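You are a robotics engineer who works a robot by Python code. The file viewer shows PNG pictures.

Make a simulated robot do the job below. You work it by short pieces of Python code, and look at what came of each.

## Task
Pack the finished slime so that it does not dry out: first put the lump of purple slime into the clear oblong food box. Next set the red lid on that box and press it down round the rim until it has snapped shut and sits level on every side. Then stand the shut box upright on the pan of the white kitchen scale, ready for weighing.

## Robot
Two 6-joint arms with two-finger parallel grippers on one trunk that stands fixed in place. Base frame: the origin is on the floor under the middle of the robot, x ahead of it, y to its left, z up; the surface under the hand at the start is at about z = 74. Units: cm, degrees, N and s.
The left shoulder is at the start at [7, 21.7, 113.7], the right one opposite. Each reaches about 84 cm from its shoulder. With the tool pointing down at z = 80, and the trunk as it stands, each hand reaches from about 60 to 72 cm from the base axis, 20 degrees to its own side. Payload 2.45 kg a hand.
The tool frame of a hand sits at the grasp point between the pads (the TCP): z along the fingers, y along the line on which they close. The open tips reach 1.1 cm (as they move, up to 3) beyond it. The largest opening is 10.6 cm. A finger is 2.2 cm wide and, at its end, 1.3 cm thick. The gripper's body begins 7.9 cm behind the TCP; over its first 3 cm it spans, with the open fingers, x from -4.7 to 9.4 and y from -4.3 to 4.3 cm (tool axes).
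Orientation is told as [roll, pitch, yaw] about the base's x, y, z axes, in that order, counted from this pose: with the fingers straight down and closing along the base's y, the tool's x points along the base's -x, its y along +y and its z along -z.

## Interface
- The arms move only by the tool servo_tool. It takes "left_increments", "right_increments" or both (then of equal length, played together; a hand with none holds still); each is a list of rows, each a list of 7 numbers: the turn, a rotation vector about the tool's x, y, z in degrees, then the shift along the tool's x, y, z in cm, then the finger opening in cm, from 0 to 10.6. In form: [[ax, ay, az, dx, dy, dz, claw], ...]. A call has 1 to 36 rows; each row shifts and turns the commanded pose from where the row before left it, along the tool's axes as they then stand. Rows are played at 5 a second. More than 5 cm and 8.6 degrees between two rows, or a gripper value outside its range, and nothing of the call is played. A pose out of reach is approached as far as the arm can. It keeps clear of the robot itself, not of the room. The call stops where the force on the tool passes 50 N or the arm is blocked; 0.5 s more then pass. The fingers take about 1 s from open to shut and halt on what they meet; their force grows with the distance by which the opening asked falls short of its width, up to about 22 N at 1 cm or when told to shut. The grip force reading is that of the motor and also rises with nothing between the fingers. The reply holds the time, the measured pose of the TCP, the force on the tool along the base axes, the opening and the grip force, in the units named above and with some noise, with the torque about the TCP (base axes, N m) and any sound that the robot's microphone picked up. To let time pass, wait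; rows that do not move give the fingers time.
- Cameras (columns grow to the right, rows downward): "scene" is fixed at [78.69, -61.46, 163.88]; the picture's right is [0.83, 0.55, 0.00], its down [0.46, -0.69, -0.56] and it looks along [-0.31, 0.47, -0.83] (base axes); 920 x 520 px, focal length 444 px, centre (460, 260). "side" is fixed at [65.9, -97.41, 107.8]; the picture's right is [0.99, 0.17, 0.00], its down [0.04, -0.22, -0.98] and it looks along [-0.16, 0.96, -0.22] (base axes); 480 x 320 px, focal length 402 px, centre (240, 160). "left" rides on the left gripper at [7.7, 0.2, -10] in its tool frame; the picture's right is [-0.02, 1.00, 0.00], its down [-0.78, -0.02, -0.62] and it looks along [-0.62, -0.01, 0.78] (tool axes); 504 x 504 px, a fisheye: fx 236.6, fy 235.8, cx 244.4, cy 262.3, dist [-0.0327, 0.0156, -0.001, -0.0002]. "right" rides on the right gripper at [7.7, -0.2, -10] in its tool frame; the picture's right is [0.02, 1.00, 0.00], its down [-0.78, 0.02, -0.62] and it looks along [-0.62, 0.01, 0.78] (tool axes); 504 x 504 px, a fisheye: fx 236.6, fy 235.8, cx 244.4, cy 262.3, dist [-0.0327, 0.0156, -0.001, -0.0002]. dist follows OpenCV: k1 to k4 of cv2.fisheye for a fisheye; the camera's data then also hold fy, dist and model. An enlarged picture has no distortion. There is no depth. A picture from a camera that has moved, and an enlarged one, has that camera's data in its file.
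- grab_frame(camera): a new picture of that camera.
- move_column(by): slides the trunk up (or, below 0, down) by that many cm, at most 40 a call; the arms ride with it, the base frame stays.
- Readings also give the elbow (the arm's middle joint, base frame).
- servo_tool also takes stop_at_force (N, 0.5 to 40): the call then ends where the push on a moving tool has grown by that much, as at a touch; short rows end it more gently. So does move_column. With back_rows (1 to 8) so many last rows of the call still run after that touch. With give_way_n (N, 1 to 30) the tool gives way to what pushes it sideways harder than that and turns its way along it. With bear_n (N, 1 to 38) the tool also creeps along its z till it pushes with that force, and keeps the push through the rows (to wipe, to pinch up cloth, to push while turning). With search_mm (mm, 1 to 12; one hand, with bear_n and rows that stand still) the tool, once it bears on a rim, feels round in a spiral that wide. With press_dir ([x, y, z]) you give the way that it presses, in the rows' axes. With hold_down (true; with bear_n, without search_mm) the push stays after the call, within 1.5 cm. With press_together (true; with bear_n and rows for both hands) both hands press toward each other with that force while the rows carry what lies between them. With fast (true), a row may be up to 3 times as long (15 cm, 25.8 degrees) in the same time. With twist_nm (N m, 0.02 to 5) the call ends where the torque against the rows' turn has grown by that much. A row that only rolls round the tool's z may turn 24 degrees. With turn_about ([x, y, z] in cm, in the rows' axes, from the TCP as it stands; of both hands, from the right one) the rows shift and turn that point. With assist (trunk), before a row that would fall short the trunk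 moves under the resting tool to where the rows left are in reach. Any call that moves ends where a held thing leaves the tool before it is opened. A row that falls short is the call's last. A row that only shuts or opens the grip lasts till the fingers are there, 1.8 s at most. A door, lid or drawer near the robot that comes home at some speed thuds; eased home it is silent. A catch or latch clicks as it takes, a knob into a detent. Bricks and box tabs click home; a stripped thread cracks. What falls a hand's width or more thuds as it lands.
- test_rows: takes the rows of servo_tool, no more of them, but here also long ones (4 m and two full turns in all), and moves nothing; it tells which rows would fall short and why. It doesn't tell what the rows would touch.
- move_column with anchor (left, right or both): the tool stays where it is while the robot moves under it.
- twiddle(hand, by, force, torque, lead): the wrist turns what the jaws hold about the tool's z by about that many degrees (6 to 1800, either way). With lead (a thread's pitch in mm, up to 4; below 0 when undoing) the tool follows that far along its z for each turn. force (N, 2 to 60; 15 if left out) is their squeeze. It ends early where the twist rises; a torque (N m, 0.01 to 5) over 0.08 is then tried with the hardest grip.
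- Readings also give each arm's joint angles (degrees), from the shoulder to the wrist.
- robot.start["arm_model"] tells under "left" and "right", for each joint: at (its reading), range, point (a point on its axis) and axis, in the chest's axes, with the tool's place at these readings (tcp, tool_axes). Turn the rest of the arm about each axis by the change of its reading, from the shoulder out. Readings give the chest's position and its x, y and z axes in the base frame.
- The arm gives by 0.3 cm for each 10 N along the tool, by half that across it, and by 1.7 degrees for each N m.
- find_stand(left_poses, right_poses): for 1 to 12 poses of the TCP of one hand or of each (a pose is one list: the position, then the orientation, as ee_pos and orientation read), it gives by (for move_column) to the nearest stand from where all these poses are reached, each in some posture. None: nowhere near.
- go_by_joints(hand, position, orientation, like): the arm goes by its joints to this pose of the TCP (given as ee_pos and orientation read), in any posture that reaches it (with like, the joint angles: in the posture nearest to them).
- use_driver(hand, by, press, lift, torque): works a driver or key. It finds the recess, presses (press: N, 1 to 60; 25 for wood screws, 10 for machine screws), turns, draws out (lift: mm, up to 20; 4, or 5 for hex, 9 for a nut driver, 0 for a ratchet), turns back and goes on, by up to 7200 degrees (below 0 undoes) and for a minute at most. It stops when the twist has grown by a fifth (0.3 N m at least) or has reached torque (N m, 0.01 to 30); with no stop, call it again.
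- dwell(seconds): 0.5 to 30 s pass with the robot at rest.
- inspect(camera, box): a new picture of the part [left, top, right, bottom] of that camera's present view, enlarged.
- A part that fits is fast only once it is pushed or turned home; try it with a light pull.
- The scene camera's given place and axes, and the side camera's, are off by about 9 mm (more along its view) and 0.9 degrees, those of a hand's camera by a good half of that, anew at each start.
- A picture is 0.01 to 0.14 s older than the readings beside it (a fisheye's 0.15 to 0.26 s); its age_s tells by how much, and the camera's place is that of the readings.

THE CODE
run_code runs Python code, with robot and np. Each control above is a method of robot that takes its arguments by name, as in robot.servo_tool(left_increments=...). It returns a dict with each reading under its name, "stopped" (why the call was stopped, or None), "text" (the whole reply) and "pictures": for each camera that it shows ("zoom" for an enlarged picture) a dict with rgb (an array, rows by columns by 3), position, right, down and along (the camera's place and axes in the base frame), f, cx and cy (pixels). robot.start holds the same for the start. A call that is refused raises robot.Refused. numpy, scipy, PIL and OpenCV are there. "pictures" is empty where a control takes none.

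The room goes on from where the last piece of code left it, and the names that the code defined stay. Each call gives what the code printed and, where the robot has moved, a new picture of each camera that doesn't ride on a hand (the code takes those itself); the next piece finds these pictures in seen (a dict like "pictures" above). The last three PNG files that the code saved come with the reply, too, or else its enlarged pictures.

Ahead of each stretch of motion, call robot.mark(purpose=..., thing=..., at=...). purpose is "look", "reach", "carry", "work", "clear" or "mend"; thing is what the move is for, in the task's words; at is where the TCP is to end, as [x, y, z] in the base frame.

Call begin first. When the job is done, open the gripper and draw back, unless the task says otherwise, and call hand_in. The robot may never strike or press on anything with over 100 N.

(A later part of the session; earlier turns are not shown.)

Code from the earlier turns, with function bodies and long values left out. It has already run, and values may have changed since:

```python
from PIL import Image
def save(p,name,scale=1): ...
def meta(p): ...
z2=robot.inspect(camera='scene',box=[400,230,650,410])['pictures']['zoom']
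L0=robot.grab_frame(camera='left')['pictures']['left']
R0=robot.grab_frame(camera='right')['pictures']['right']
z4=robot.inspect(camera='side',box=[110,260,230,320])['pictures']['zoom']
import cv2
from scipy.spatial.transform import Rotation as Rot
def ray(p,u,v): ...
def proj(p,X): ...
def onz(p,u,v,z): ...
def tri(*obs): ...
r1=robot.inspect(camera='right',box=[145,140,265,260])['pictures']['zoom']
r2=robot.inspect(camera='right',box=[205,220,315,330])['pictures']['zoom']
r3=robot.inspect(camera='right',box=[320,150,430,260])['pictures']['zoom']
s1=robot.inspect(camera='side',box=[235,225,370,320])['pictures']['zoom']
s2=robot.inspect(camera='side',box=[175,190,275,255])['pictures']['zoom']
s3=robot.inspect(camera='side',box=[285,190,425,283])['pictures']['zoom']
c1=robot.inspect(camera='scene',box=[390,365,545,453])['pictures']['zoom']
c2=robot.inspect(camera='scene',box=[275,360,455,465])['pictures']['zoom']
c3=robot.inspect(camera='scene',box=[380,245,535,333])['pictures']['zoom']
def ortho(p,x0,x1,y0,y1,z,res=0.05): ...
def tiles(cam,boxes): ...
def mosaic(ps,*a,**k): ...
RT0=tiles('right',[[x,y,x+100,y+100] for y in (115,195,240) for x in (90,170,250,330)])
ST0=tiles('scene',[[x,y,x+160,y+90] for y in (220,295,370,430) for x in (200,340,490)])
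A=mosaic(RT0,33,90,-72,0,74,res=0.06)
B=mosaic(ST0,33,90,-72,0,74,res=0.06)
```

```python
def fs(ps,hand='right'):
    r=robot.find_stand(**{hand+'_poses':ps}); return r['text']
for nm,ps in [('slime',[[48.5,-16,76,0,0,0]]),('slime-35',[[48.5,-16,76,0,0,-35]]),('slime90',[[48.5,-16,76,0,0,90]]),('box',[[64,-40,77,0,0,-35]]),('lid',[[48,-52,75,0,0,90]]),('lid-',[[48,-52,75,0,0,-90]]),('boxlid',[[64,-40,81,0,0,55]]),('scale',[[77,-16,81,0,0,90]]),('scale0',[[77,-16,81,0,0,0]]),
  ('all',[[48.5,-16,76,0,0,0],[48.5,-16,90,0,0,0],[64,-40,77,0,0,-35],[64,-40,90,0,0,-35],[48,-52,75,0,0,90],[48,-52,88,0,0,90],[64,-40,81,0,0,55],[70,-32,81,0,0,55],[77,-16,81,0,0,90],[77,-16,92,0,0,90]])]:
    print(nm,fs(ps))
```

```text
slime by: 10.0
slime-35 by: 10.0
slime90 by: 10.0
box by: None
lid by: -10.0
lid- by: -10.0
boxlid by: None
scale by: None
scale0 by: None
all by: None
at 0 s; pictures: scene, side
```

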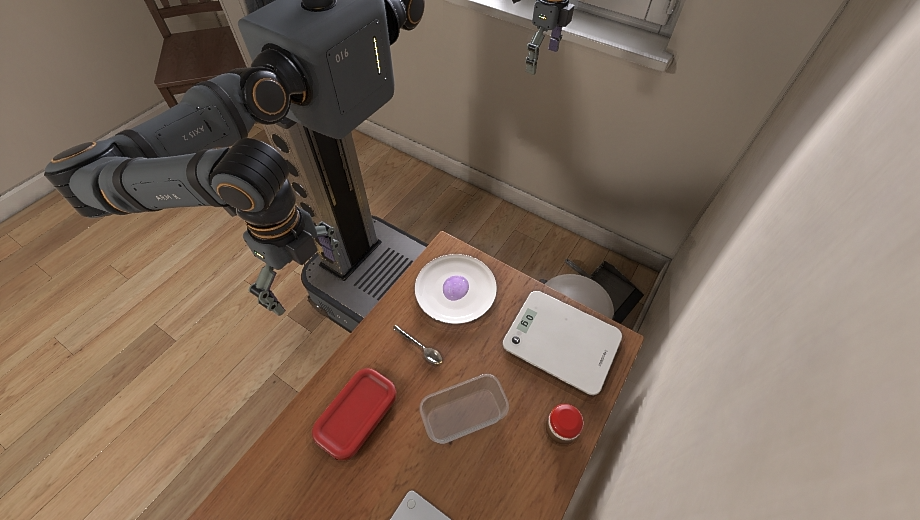

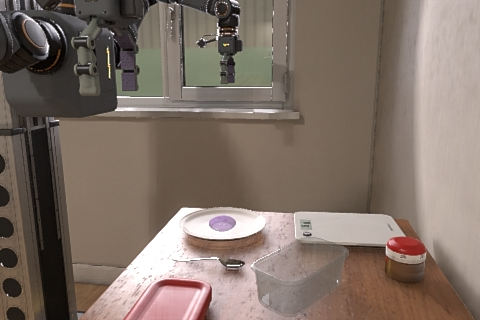

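```python
AM=robot.start['arm_model']
R0m=np.diag([-1.,1.,-1.])
def ori2R(o): return Rot.from_euler('xyz',o,degrees=True).as_matrix()@R0m
def R2ori(R): return Rot.from_matrix(R@R0m.T).as_euler('xyz',degrees=True)
def rod(a,t):
    K=np.array([[0,-a[2],a[1]],[a[2],0,-a[0]],[-a[1],a[0],0]]);return np.eye(3)+np.sin(t)*K+(1-np.cos(t))*K@K
IDX=[0,1,3,4,5,6]
def fk(hand,q6,pts=False):
    m=AM[hand];R=np.eye(3);t=np.zeros(3);P=[];Ax=[]
    for k,i in enumerate(IDX):
        a=np.array(m['axis'][i]);a=a/np.linalg.norm(a);p=np.array(m['point'][i])
        P.append(R@p+t);Ax.append(R@a)
        Ri=rod(a,np.radians(q6[k]-m['at'][i]))
        t=R@(p-Ri@p)+t;R=R@Ri
    tcp=R@np.array(m['tcp'])+t;Rt=R@np.array(m['tool_axes']).T
    if pts: return tcp,Rt,np.array(P),np.array(Ax)
    return tcp,Rt
def lims(hand): 
    r=np.array(AM[hand]['range'])[IDX];return r[:,0],r[:,1]
CH=np.array([0.26,-0.07,113.69]);CA=np.array(robot.start['chest axes']).T
def ik(hand,pos,R,cz,q0,it=60):
    c=CH.copy();c[2]=cz
    p=CA.T@(np.array(pos,float)-c);Rd=CA.T@R
    lo,hi=lims(hand);q=np.array(q0,float)
    for _ in range(it):
        t,Rt,P,Ax=fk(hand,q,True)
        e=np.r_[p-t,20*Rot.from_matrix(Rd@Rt.T).as_rotvec()]
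        if np.linalg.norm(e)<0.01: break
        J=np.vstack([np.cross(Ax,t-P).T,20*Ax.T])
        dq=J.T@np.linalg.solve(J@J.T+0.5*np.eye(6),e)
        dq=np.degrees(dq);s=np.abs(dq).max()
        if s>15:dq*=15/s
        q=np.clip(q+dq,lo,hi)
    t,Rt=fk(hand,q)
    err=np.linalg.norm(np.r_[p-t,20*Rot.from_matrix(Rd@Rt.T).as_rotvec()])
    return q,err,np.minimum(q-lo,hi-q).min()
qR=np.array(AM['right']['at'])[IDX];qL=np.array(AM['left']['at'])[IDX]
t,Rt,P,Ax=fk('right',qR,True);print(CA@t+CH,P.round(1), np.linalg.norm(np.diff(P,axis=0),axis=1))
print(ik('right',[38.59,-43.56,106.05],ori2R([0,0.1,0]),113.69,qR))
def iks(hand,pos,R,cz,n=12):
    lo,hi=lims(hand);rng=np.random.default_rng(0);out=[]
    for i in range(n):
        q0=(qR if hand=='right' else qL) if i==0 else lo+(hi-lo)*rng.random(6)
        q,e,m=ik(hand,pos,R,cz,q0)
        if e<0.1 and not any(np.abs(q-o[0]).max()<3 for o in out): out.append((q.round(0),round(m)))
    return out
for nm,pos,o in [('slime',[48.5,-16,76],[0,0,0]),('lid',[48,-52,75],[0,0,90]),('box',[64,-40,81],[0,0,55]),('box-35',[64,-40,77],[0,0,-35])]:
    for cz in (93.7,103.7,113.7,123.7,133.7):
        print(nm,cz,iks('right',pos,ori2R(o),cz))
```

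```text
[ 38.406666 -43.543974 106.271925] [[  6.8 -14.7   0.1]
 [  6.8 -21.6   0.1]
 [  8.5 -51.2   3.8]
 [ 18.5 -50.6   7.6]
 [ 38.1 -43.5  14.4]
 [ 38.1 -43.5   8.9]] [ 6.91000724 29.8985518  10.73486842 21.9231932   5.50003636]
(array([  18.63294393,   98.28241713,  108.93386484,  103.96940442,
       -105.02571995,   19.40080533]), np.float64(0.00869424787422394), np.float64(9.974280054536337))
slime 93.7 []
slime 103.7 []
slime 113.7 [(array([  16.,  -12.,   99.,  -13., -115.,   -2.]), 0)]
slime 123.7 [(array([ 12.,  -9.,  86.,  -9., -99.,   1.]), 14)]
slime 133.7 [(array([ 14.,  -7.,  66.,  -7., -81.,   3.]), 16)]
lid 93.7 [(array([-29., 127.,  81., 130., -66., -98.]), 20)]
lid 103.7 [(array([  25.,   52.,   80.,   49., -108.,  -99.]), 7), (array([ -45.,  128.,   80.,  135.,  -52., -100.]), 19)]
lid 113.7 [(array([  20.,   45.,   72.,   42.,  -97., -103.]), 18), (array([ -65.,  135.,   72.,  152.,  -40., -110.]), 1)]
lid 123.7 [(array([  22.,   37.,   55.,   34.,  -83., -110.]), 32)]
lid 133.7 []
box 93.7 []
box 103.7 [(array([  65.,   19.,   43.,    8., -109.,  -70.]), 6)]
box 113.7 [(array([ 60.,  18.,  36.,   9., -96., -70.]), 19)]
box 123.7 []
box 133.7 []
box-35 93.7 [(array([  72.,   19.,   42.,    6., -115.,   19.]), 0)]
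box-35 103.7 [(array([  62.,   19.,   42.,    9., -105.,   20.]), 10)]
box-35 113.7 [(array([ 61.,  18.,  27.,   9., -88.,  19.]), 25)]
box-35 123.7 []
box-35 133.7 []
at 0 s; pictures: none, as the robot has not moved
```

```python
g1=robot.inspect(camera='side',box=[30,0,190,110])['pictures']['zoom']
g2=robot.inspect(camera='scene',box=[215,210,375,320])['pictures']['zoom']
g3=robot.inspect(camera='side',box=[185,15,275,95])['pictures']['zoom']
from PIL import ImageDraw
def overlay(p,curves,name,scale=1,pts=None):
    im=Image.fromarray(np.asarray(p['rgb']).astype(np.uint8))
    im=im.resize((int(im.width*scale),int(im.height*scale)),Image.LANCZOS);d=ImageDraw.Draw(im)
    cols=['lime','cyan','yellow','magenta','orange','white']
    for i,c in enumerate(curves):
        uv=proj(p,c)*scale; d.line([tuple(x) for x in uv],fill=cols[i%6],width=1)
    if pts is not None:
        for u,v in proj(p,pts)*scale: d.ellipse([u-3,v-3,u+3,v+3],outline='red')
    im.save(name)
def toolpts(pos,o,P): return np.array(pos)+np.array(P,float)@ori2R(o).T
def fing(pos,o,w=10.6,zt=1.1):
    return [toolpts(pos,o,[[1.1,s*w/2,zt-4],[1.1,s*w/2,zt],[-1.1,s*w/2,zt],[-1.1,s*w/2,zt-4]]) for s in (1,-1)]
st=robot.start
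overlay(g1,fing(st['right_ee_pos'],st['right_orientation']),'a.png',2)
overlay(g2,fing(st['right_ee_pos'],st['right_orientation']),'b.png',1.5)
overlay(R0,fing(st['right_ee_pos'],st['right_orientation']),'c.png',2)
```

```text
at 0 s; pictures: a.png, b.png, c.png
```

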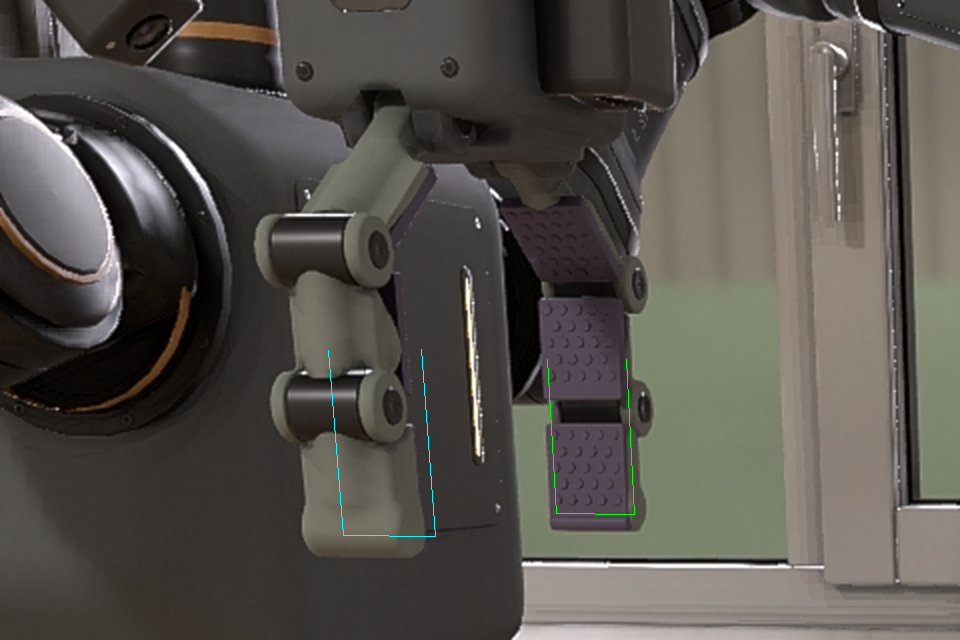

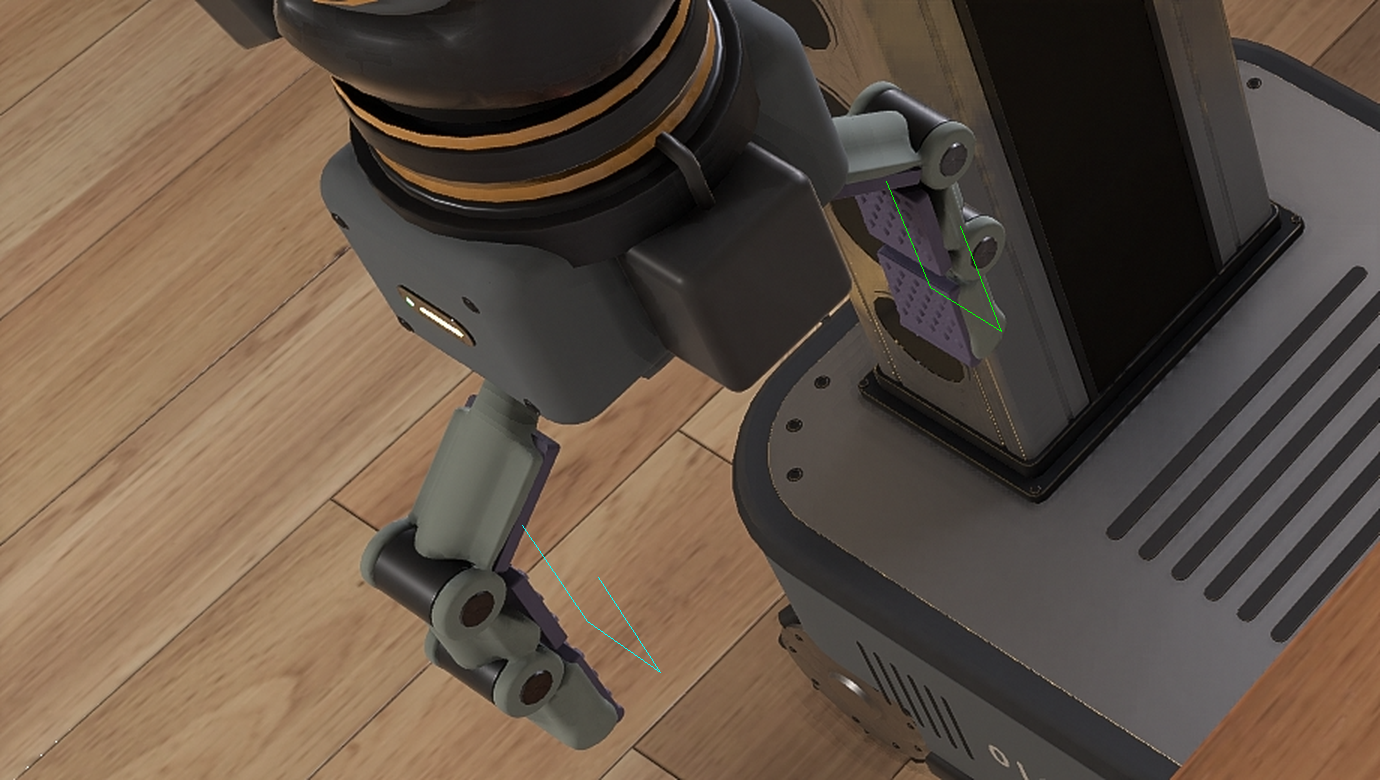

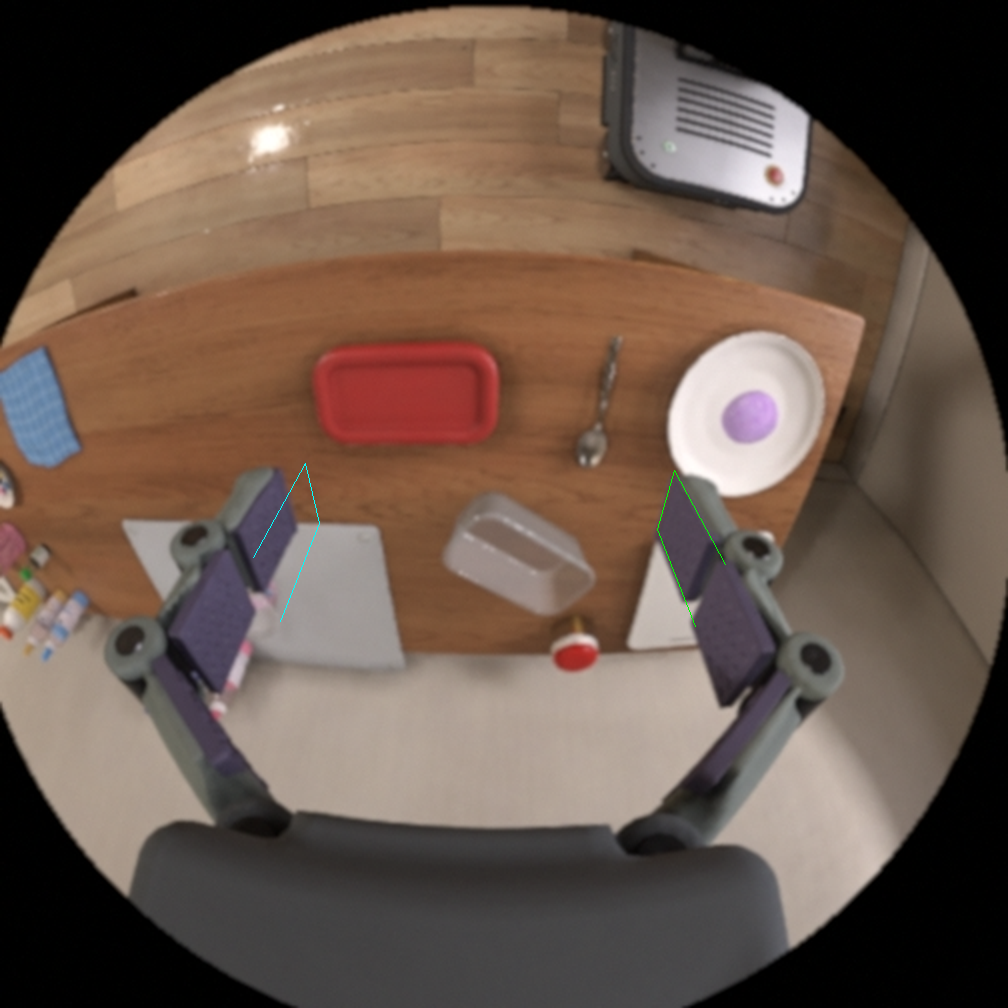

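```python
def Rlean(yaw,lean,side=0):
    # yaw about base z; lean: fingers tip toward the tool's -x (ahead at yaw 0); side: tip toward tool +y
    return Rot.from_euler('z',yaw,degrees=True).as_matrix()@Rot.from_euler('y',-lean,degrees=True).as_matrix()@Rot.from_euler('x',side,degrees=True).as_matrix()@R0m
print(Rlean(0,20)[:,2],R2ori(Rlean(54,20)),Rlean(0,0,20)[:,2])
qN=np.array([40,10,60,10,-95,0.])
def chk(pos,R,cz,q0=None):
    yaw=R2ori(R)[2]
    q0=qN.copy() if q0 is None else q0; q0[5]=-yaw
    q,e,m=ik('right',pos,R,cz,q0,100)
    return f"{q.round(0)} e{e:.1f} m{m:.0f}"
for cz in (108.7,113.7,118.7,123.7):
    print('--- cz',cz)
    for nm,pos,yaw,leans in [('slime',[48.5,-16,77],-20,(0,10,20)),('slimeUp',[48.5,-16,88],-20,(0,10,20)),('inbox',[64,-40,78],-35,(0,10,20)),('overbox',[64,-40,88],-35,(0,10,20)),('lid',[48,-52,75.5],90,(0,-15)),('lidbox',[64,-40,81],54.5,(0,15,30)),('lidboxup',[64,-40,86],54.5,(0,15,30)),('scale',[76,-16,81],0,(20,30,40)),('scaleup',[76,-16,88],0,(30,40))]:
        for l in leans: print(nm,l,chk(pos,Rlean(yaw,l),cz))
```

```text
[ 0.34202014  0.         -0.93969262] [-3.18055468e-15 -2.00000000e+01  5.40000000e+01] [ 0.          0.34202014 -0.93969262]
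--- cz 108.7
slime 0 [  22.  -13.  104.  -15. -115.   16.] e5.1 m0
slime 10 [  15.  -20.  111.  -25. -115.   10.] e0.0 m0
slime 20 [   7.  -23.  118.  -35. -101.    4.] e3.8 m0
slimeUp 0 [  37.  -15.  109.  -21. -115.   12.] e15.4 m0
slimeUp 10 [  30.  -22.  115.  -34. -115.    4.] e8.9 m0
slimeUp 20 [  22.  -23.  122.  -46. -115.   -4.] e7.3 m0
inbox 0 [  60.   19.   38.    9. -100.   20.] e0.0 m15
inbox 10 [ 48.  19.  58.   9. -99.  24.] e0.0 m16
inbox 20 [ 40.  19.  71.   6. -94.  26.] e0.0 m21
overbox 0 [  67.   19.   43.    8. -111.   20.] e0.0 m4
overbox 10 [  57.   20.   62.    8. -110.   22.] e0.0 m5
overbox 20 [  49.   20.   75.    6. -107.   24.] e0.0 m8
lid 0 [  22.   49.   77.   46. -103. -100.] e0.0 m12
lid -15 [  19.   45.   86.   29. -104.  -97.] e0.0 m11
lidbox 0 [  61.   19.   41.    9. -104.  -69.] e0.0 m11
lidbox 15 [  55.   26.   50.   30. -101.  -68.] e0.0 m14
lidbox 30 [ 49.  32.  53.  50. -95. -69.] e0.0 m20
lidboxup 0 [  65.   19.   43.    8. -109.  -69.] e0.0 m6
lidboxup 15 [  59.   26.   52.   29. -107.  -67.] e0.0 m8
lidboxup 30 [  52.   33.   56.   50. -100.  -65.] e0.0 m15
scale 20 [ 75.  -5.  15.  -3. -70.   5.] e0.0 m13
scale 30 [ 56.  -6.  48.  -6. -74.   4.] e0.0 m17
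scale 40 [ 47.  -7.  61.  -7. -68.   4.] e0.0 m16
scaleup 30 [ 61.  -6.  51.  -5. -83.   4.] e0.0 m17
scaleup 40 [ 52.  -7.  65.  -7. -77.   3.] e0.0 m16
--- cz 113.7
slime 0 [  17.  -12.  100.  -13. -115.   18.] e0.9 m0
slime 10 [  10.  -18.  107.  -22. -107.   13.] e0.0 m5
slime 20 [  3. -23. 113. -30. -94.   9.] e1.3 m0
slimeUp 0 [  29.  -14.  107.  -18. -115.   14.] e10.6 m0
slimeUp 10 [  22.  -21.  114.  -30. -115.    7.] e4.7 m0
slimeUp 20 [  14.  -23.  121.  -41. -110.   -0.] e6.1 m0
inbox 0 [ 60.  18.  29.   9. -91.  19.] e0.0 m24
inbox 10 [ 46.  18.  53.   9. -91.  24.] e0.0 m24
inbox 20 [ 37.  18.  67.   6. -87.  27.] e0.0 m28
overbox 0 [  63.   19.   42.    9. -106.   20.] e0.0 m9
overbox 10 [  52.   20.   61.    9. -105.   23.] e0.0 m10
overbox 20 [  44.   20.   74.    7. -101.   26.] e0.0 m14
lid 0 [  20.   46.   72.   43.  -97. -103.] e0.0 m18
lid -15 [ 16.  41.  82.  25. -98. -98.] e0.0 m17
lidbox 0 [ 60.  18.  36.   9. -96. -70.] e0.0 m19
lidbox 15 [ 52.  25.  45.  29. -95. -70.] e0.0 m20
lidbox 30 [ 47.  30.  47.  49. -89. -73.] e0.0 m26
lidboxup 0 [  61.   19.   41.    9. -104.  -69.] e0.0 m11
lidboxup 15 [  55.   26.   50.   30. -101.  -68.] e0.0 m14
lidboxup 30 [ 49.  32.  53.  50. -95. -69.] e0.0 m20
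scale 20 [ 78.  -5.   2.  -3. -59.   6.] e0.8 m0
scale 30 [ 55.  -6.  42.  -6. -67.   5.] e0.0 m17
scale 40 [ 45.  -6.  56.  -7. -60.   4.] e0.0 m17
scaleup 30 [ 57.  -6.  49.  -6. -77.   4.] e0.0 m17
scaleup 40 [ 48.  -7.  63.  -7. -71.   3.] e0.0 m16
--- cz 118.7
slime 0 [  14.  -11.   95.  -11. -109.   19.] e0.0 m6
slime 10 [  7. -16. 102. -19. -99.  16.] e0.0 m7
slime 20 [ -0. -21. 108. -27. -87.  13.] e0.0 m2
slimeUp 0 [  23.  -13.  105.  -15. -115.   16.] e6.0 m0
slimeUp 10 [  16.  -20.  112.  -26. -115.   10.] e0.6 m0
slimeUp 20 [   8.  -23.  118.  -36. -102.    4.] e4.3 m0
inbox 0 [ 70.  17.   3.   6. -73.  17.] e0.6 m1
inbox 10 [ 46.  17.  45.   8. -83.  23.] e0.0 m32
inbox 20 [ 36.  17.  60.   5. -79.  27.] e0.0 m36
overbox 0 [  60.   19.   38.    9. -100.   20.] e0.0 m15
overbox 10 [ 48.  19.  58.   9. -99.  24.] e0.0 m16
overbox 20 [ 40.  19.  71.   6. -94.  26.] e0.0 m21
lid 0 [  20.   41.   66.   38.  -91. -106.] e0.0 m24
lid -15 [  16.   37.   75.   21.  -91. -100.] e0.0 m24
lidbox 0 [ 62.  18.  23.   8. -86. -71.] e0.0 m21
lidbox 15 [ 52.  23.  36.  29. -87. -74.] e0.0 m28
lidbox 30 [ 47.  28.  38.  48. -82. -79.] e0.0 m33
lidboxup 0 [ 60.  18.  36.   9. -96. -70.] e0.0 m19
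lidboxup 15 [ 52.  25.  45.  29. -95. -70.] e0.0 m20
lidboxup 30 [ 47.  30.  47.  49. -89. -73.] e0.0 m26
scale 20 [ 73.  -5.   2.  -4. -54.   6.] e1.9 m0
scale 30 [ 56.  -6.  30.  -6. -57.   6.] e0.0 m17
scale 40 [ 44.  -6.  47.  -8. -52.   5.] e0.0 m17
scaleup 30 [ 55.  -6.  45.  -6. -70.   5.] e0.0 m17
scaleup 40 [ 45.  -7.  58.  -7. -63.   4.] e0.0 m16
--- cz 123.7
slime 0 [  12.  -10.   88.  -10. -100.   20.] e0.0 m13
slime 10 [  5. -14.  95. -17. -91.  18.] e0.0 m9
slime 20 [ -2. -18. 101. -24. -79.  17.] e0.0 m5
slimeUp 0 [  18.  -12.  101.  -13. -115.   17.] e1.7 m0
slimeUp 10 [  11.  -18.  108.  -23. -109.   13.] e0.0 m5
slimeUp 20 [  3. -23. 114. -31. -95.   8.] e1.8 m0
inbox 0 [ 66.  16.   2.   7. -68.  17.] e2.3 m0
inbox 10 [ 49.  16.  31.   7. -72.  22.] e0.0 m29
inbox 20 [ 36.  16.  51.   4. -70.  27.] e0.0 m39
overbox 0 [ 60.  18.  29.   9. -91.  19.] e0.0 m24
overbox 10 [ 46.  18.  53.   9. -91.  24.] e0.0 m24
overbox 20 [ 37.  18.  67.   6. -87.  27.] e0.0 m28
lid 0 [  22.   37.   56.   34.  -84. -110.] e0.0 m31
lid -15 [  17.   33.   67.   17.  -84. -101.] e0.0 m31
lidbox 0 [ 69.  16.   2.   6. -71. -73.] e1.3 m0
lidbox 15 [ 62.  22.  11.  26. -72. -81.] e0.0 m9
lidbox 30 [ 57.  26.  14.  46. -71. -90.] e0.0 m12
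lidboxup 0 [ 62.  18.  23.   8. -86. -71.] e0.0 m21
lidboxup 15 [ 52.  23.  36.  29. -87. -74.] e0.0 m28
lidboxup 30 [ 47.  28.  38.  48. -82. -79.] e0.0 m33
scale 20 [ 69.  -5.   2.  -4. -50.   7.] e3.3 m0
scale 30 [ 58.  -5.  18.  -6. -46.   7.] e0.9 m16
scale 40 [ 48.  -6.  33.  -9. -41.   7.] e0.0 m17
scaleup 30 [ 55.  -6.  36.  -6. -61.   5.] e0.0 m17
scaleup 40 [ 44.  -6.  51.  -8. -55.   5.] e0.0 m17
at 0 s; pictures: none, as the robot has not moved
```

```python
for yaw in (-35,0,20,40,60):
    for l in (10,15,20,25):
        print(yaw,l,'|',chk([48.5,-16,77],Rlean(yaw,l),113.7),'|',chk([48.5,-17,83],Rlean(yaw,l),113.7),'|',chk([51,-21,86],Rlean(yaw,l),113.7))
def row_between(p0,Ra,p1,Rb,w):
    rv=Rot.from_matrix(Ra.T@Rb).as_rotvec(degrees=True)
    d=Ra.T@(np.array(p1,float)-np.array(p0,float))
    return [float(x) for x in np.r_[rv,d,w]]
p0=np.array(st['right_ee_pos']);Ra=ori2R(st['right_orientation'])
for pos,R in [([64,-40,81],Rlean(54.5,0)),([64,-40,81],Rlean(54.5,30)),([76,-16,81],Rlean(0,30)),([48.5,-16,77],Rlean(20,20)),([48,-52,75.5],Rlean(90,0))]:
    print(pos,robot.test_rows(right_increments=[row_between(p0,Ra,pos,R,10)])['text'])
```

```text
-35 10 | [  11.  -19.  106.  -26. -107.   27.] e0.0 m4 | [  17.  -19.  111.  -28. -115.   24.] e1.0 m0 | [  25.   -7.  108.  -15. -115.   28.] e4.4 m0
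-35 15 | [   8.  -23.  108.  -33. -101.   25.] e0.4 m0 | [  13.  -23.  114.  -35. -110.   21.] e0.6 m0 | [  22.  -11.  111.  -22. -115.   25.] e1.8 m0
-35 20 | [  4. -23. 111. -39. -94.  23.] e3.9 m0 | [  10.  -23.  116.  -42. -103.   18.] e4.7 m0 | [  18.  -15.  114.  -28. -113.   22.] e0.0 m2
-35 25 | [  0. -23. 113. -44. -86.  21.] e7.4 m0 | [  6. -23. 119. -49. -94.  14.] e9.1 m0 | [  15.  -19.  116.  -35. -106.   19.] e0.0 m4
0 10 | [  10.  -15.  108.  -15. -108.   -5.] e0.0 m7 | [  16.  -14.  113.  -16. -115.   -6.] e1.6 m0 | [  24.   -2.  110.   -2. -115.   -1.] e4.2 m0
0 15 | [   6.  -16.  112.  -16. -102.   -6.] e0.0 m7 | [  12.  -15.  117.  -17. -113.   -8.] e0.0 m2 | [  20.   -2.  114.   -2. -115.   -1.] e1.9 m0
0 20 | [  2. -18. 115. -17. -97.  -8.] e0.0 m5 | [   8.  -17.  121.  -18. -108.   -9.] e0.0 m6 | [  17.   -2.  117.   -2. -114.   -1.] e0.0 m1
0 25 | [ -2. -19. 118. -17. -90.  -9.] e0.0 m4 | [   4.  -19.  124.  -18. -101.  -11.] e0.0 m4 | [  13.   -3.  121.   -3. -109.   -1.] e0.0 m6
20 10 | [  10.  -11.  108.   -8. -109.  -22.] e0.0 m6 | [  16.  -10.  113.   -7. -115.  -22.] e2.4 m0 | [  24.    2.  109.    6. -115.  -17.] e4.4 m0
20 15 | [   7.  -11.  112.   -6. -105.  -22.] e0.0 m10 | [  13.   -9.  117.   -4. -115.  -21.] e0.3 m0 | [  21.    4.  113.   10. -115.  -15.] e2.1 m0
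20 20 | [   4.  -10.  115.   -3. -100.  -22.] e0.0 m13 | [  10.   -8.  120.   -1. -111.  -20.] e0.0 m4 | [  17.    6.  116.   14. -114.  -13.] e0.0 m1
20 25 | [  0.  -8. 118.   1. -95. -22.] e0.0 m15 | [   6.   -6.  123.    3. -106.  -19.] e0.0 m9 | [  14.    9.  120.   18. -108.  -11.] e0.0 m7
40 10 | [  12.   -8.  107.   -2. -111.  -40.] e0.0 m4 | [  17.   -6.  112.    0. -115.  -38.] e3.4 m0 | [  25.    4.  107.   13. -115.  -34.] e4.8 m0
40 15 | [   9.   -6.  110.    4. -107.  -38.] e0.0 m8 | [  15.   -3.  115.    7. -115.  -36.] e1.4 m0 | [  22.    8.  110.   20. -115.  -30.] e2.4 m0
40 20 | [   6.   -3.  113.   10. -103.  -36.] e0.0 m12 | [  12.    0.  118.   14. -113.  -33.] e0.0 m2 | [  19.   12.  113.   27. -114.  -27.] e0.0 m1
40 25 | [  3.   1. 115.  17. -98. -35.] e0.0 m17 | [   9.    4.  120.   21. -108.  -30.] e0.0 m7 | [  16.   16.  115.   34. -108.  -24.] e0.0 m7
60 10 | [  14.   -6.  105.    3. -113.  -58.] e0.0 m2 | [  19.   -4.  110.    6. -115.  -55.] e4.4 m0 | [  27.    6.  105.   18. -115.  -51.] e5.4 m0
60 15 | [  12.   -2.  107.   12. -110.  -55.] e0.0 m5 | [  17.    1.  111.   16. -115.  -51.] e2.6 m0 | [  24.   10.  107.   27. -115.  -48.] e3.2 m0
60 20 | [  10.    2.  108.   20. -107.  -53.] e0.0 m8 | [  15.    5.  113.   25. -115.  -48.] e0.3 m0 | [  22.   15.  108.   36. -115.  -44.] e0.6 m0
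60 25 | [   7.    6.  109.   28. -102.  -51.] e0.0 m13 | [  13.   10.  114.   34. -110.  -45.] e0.0 m5 | [  20.   19.  109.   44. -110.  -42.] e0.0 m5
[64, -40, 81] right hand would fall short: row 1 (row 1: joint 2 at its end (1 is at the shoulder); short by 15.1 cm and 22.0 degrees; another posture of the arm reaches the last pose; with assist the robot looks for a place from which the rows are in reach)
[64, -40, 81] right hand would fall short: row 1 (row 1: joint 4 at its end (1 is at the shoulder); short by 11.6 cm and 19.0 degrees; another posture of the arm reaches the last pose; with assist the robot looks for a place from which the rows are in reach)
[76, -16, 81] right hand would fall short: row 1 (row 1: joint 2 at its end (1 is at the shoulder); short by 35.8 cm and 20.0 degrees; another posture of the arm reaches the last pose; with assist the robot looks for a place from which the rows are in reach)
[48.5, -16, 77] right hand would fall short: row 1 (row 1: joint 2 at its end (1 is at the shoulder); short by 17.9 cm and 12.0 degrees; another posture of the arm reaches the last pose; with assist the robot looks for a place from which the rows are in reach)
[48, -52, 75.5] right hand would fall short: row 1 (row 1: joint 5 at its end (1 is at the shoulder); short by 31.8 cm and 87.0 degrees; another posture of the arm reaches the last pose; with assist the robot looks for a place from which the rows are in reach)
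at 0 s; pictures: scene, side
```

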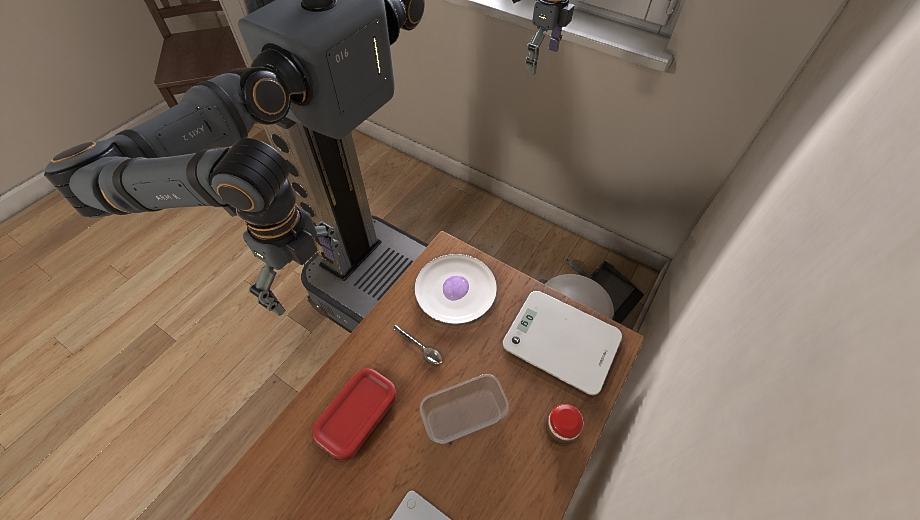

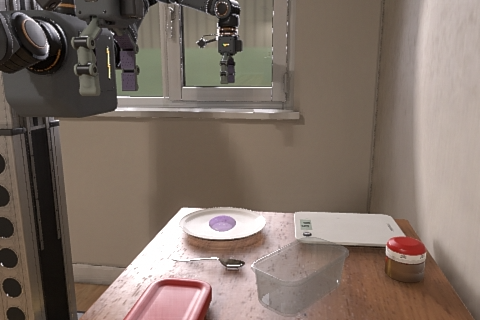

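```python
def w_fk(q,cz=113.69):
    t,Rt,P,Ax=fk('right',q,True);c=CH.copy();c[2]=cz
    return CA@t+c,CA@Rt,P@CA.T+c
for pos,yaw,l in [([46.5,-16.6,84],10,25),([47,-16.5,85],10,27)]:
    q,e,m=ik('right',pos,Rlean(yaw,l),113.69,qN)
    print(pos,q.round(1),e,m)
    for s in np.linspace(0,1,9):
        t,Rt,P=w_fk(qR+(q-qR)*s);print(t.round(1),R2ori(Rt).round(0),'elbow',P[2].round(0))
print(fs([[46.5,-16.6,84,0,-25,10],[47.6,-16.3,77,0,-25,10]]))
print(fs([[64,-40,78,0,-10,-35]]),fs([[64,-40,81,0,-15,55]]),fs([[64,-40,81,0,-30,55]]),fs([[76,-16,81,0,-30,0]]),fs([[76,-16,81,0,-35,0]]))
```

```text
[46.5, -16.6, 84] [   2.5  -17.1  128.7  -12.1 -105.8  -18.9] 0.00020110796075484996 5.923339058781387
[ 38.4 -43.5 106.3] [-0. -0. -0.] elbow [  9. -51. 117.]
[ 41.4 -42.1 100. ] [-0. -3.  7.] elbow [ 11. -51. 111.]
[ 44.  -39.2  94.5] [-1. -7. 13.] elbow [ 13. -49. 104.]
[ 46.1 -35.3  90. ] [ -1. -12.  18.] elbow [ 14. -46.  97.]
[ 47.5 -30.9  86.8] [ -2. -16.  20.] elbow [ 15. -41.  92.]
[ 48.4 -26.5  84.8] [ -2. -21.  20.] elbow [ 14. -34.  88.]
[ 48.5 -22.5  83.9] [ -2. -24.  19.] elbow [ 14. -27.  85.]
[ 47.9 -19.1  83.7] [ -1. -25.  15.] elbow [ 12. -20.  84.]
[ 46.5 -16.6  84. ] [ -0. -25.  10.] elbow [ 11. -13.  85.]
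[47, -16.5, 85] [   3.1  -17.5  129.5  -12.  -105.1  -19.2] 0.00028501350694073893 5.452328613820612
[ 38.4 -43.5 106.3] [-0. -0. -0.] elbow [  9. -51. 117.]
[ 41.4 -42.  100. ] [-0. -3.  7.] elbow [ 11. -51. 110.]
[ 44.1 -39.   94.6] [-1. -7. 14.] elbow [ 13. -49. 104.]
[ 46.2 -35.1  90.2] [ -1. -12.  18.] elbow [ 14. -46.  97.]
[ 47.8 -30.6  87.2] [ -2. -17.  20.] elbow [ 15. -40.  92.]
[ 48.6 -26.1  85.4] [ -3. -22.  21.] elbow [ 15. -34.  88.]
[ 48.9 -22.1  84.6] [ -2. -25.  19.] elbow [ 14. -27.  85.]
[ 48.3 -18.9  84.6] [ -2. -27.  15.] elbow [ 13. -20.  84.]
[ 47.  -16.5  85. ] [ -0. -27.  10.] elbow [ 11. -13.  86.]
by: 20.0
by: -10.0 by: -10.0 by: -10.0 by: -10.0 by: -10.0
at 0 s; pictures: scene, side
```

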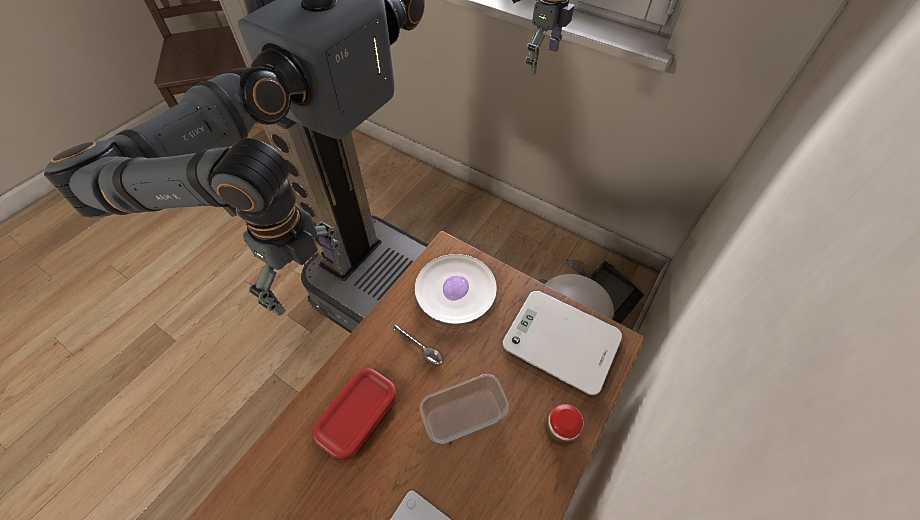

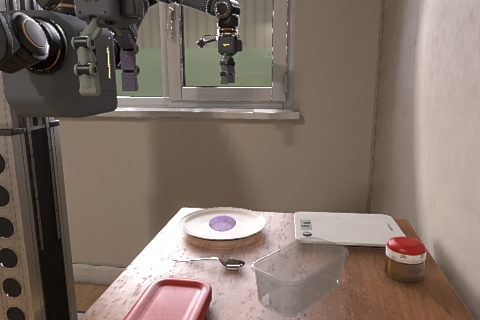

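```python
pos=[47.4,-16.8,84.0];R=Rlean(25,25)
q,e,m=ik('right',pos,R,113.69,qN);print(q.round(1),m,w_fk(q)[2][2])
like=[float(x) for x in (q[0],q[1],0,q[2],q[3],q[4],q[5])]
robot.mark(purpose='reach',thing='lump of purple slime',at=[47.8,-16.6,77.3])
r=robot.go_by_joints(hand='right',position=pos,orientation=[0,-25,25],like=like)
print(r['text']);cur=r
H1=robot.grab_frame(camera='right')['pictures']['right']
save(H1,'a.png',2)
```

```text
[   5.9   -4.4  125.7    6.5 -108.8  -22.1] 6.233467565436214 [ 13.00906721 -19.42800926  84.52676413]
t: 4.3
left_ee_pos: [40.09, 33.88, 105.19]
left_orientation: [0.0, 0.1, 0.0]
left_force: [-0.9, 0.2, -0.2]
left_moment: [-0.01, -0.03, 0.03]
left_width: 10.59
left_finger_force: 0.0
left_joint angles: [0.4, 137.5, 0.0, 116.8, 134.3, -71.0, 18.8]
left_elbow: [9.82, 41.7, 135.44]
right_ee_pos: [47.29, -16.73, 84.01]
right_orientation: [0.0, -25.0, 25.1]
right_force: [-0.8, 0.0, -0.5]
right_moment: [0.01, -0.03, -0.03]
right_width: 10.6
right_finger_force: 0.1
right_joint angles: [5.9, -4.1, 0.0, 126.3, 6.7, -109.3, -22.0]
right_elbow: [13.15, -19.52, 84.48]
trunk travel left (down, up): [-60.9, 33.1]
chest position: [0.22, 0.14, 113.62]
chest axes: [[1.0, 0.0, -0.0021], [0.0, 1.0, -0.0008], [0.0021, 0.0008, 1.0]]
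at 4 s; pictures: scene, side, a.png
```

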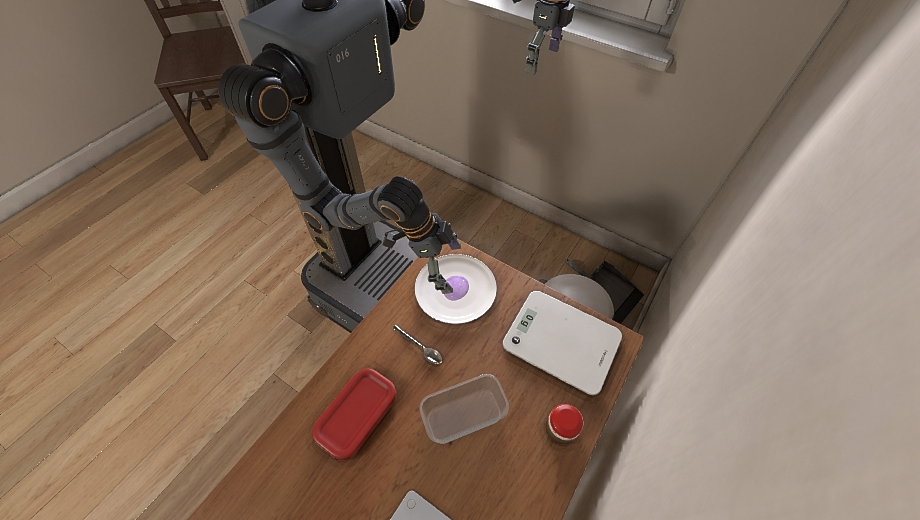

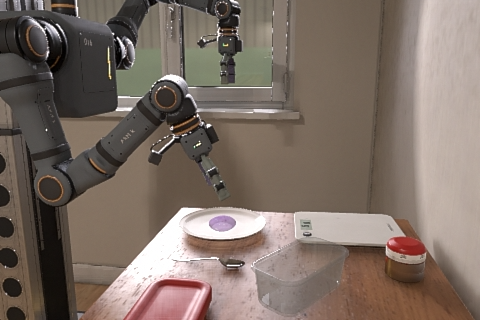

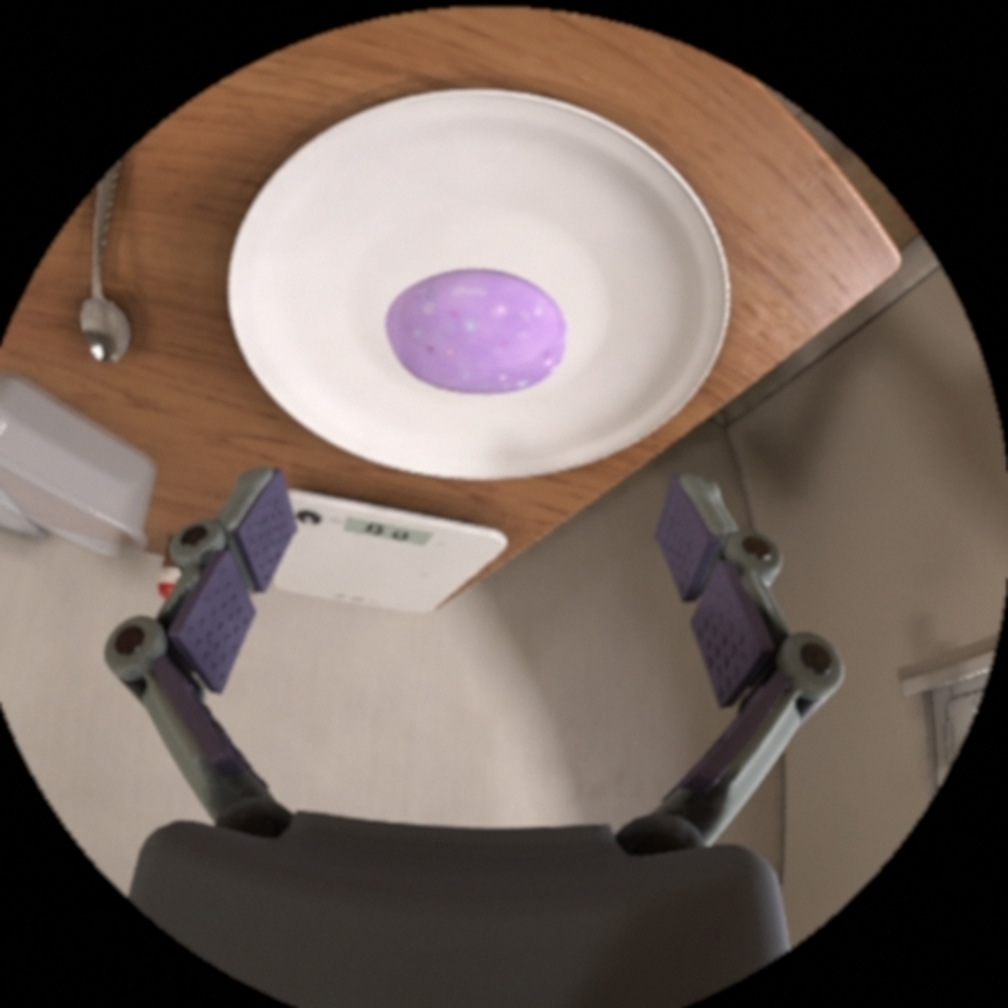

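```python
st1=cur
RT1=tiles('right',[[x,y,x+110,y+110] for (x,y) in [(180,110),(60,60),(20,120),(100,30),(200,10),(300,40),(350,80),(280,150),(100,160),(130,220),(10,170),(10,230)]])
f1=robot.inspect(camera='right',box=[80,220,170,310])['pictures']['zoom']
f2=robot.inspect(camera='right',box=[310,220,400,310])['pictures']['zoom']
g4=robot.inspect(camera='side',box=[160,150,280,245])['pictures']['zoom']
g5=robot.inspect(camera='scene',box=[370,225,530,315])['pictures']['zoom']
Image.fromarray(np.hstack([f1['rgb'],f2['rgb']])).resize((1512,756),Image.LANCZOS).save('a.png')
overlay(g4,fing(cur['right_ee_pos'],cur['right_orientation']),'b.png',2.5)
overlay(g5,fing(cur['right_ee_pos'],cur['right_orientation']),'c.png',1.5)
```

```text
at 4 s; pictures: a.png, b.png, c.png
```

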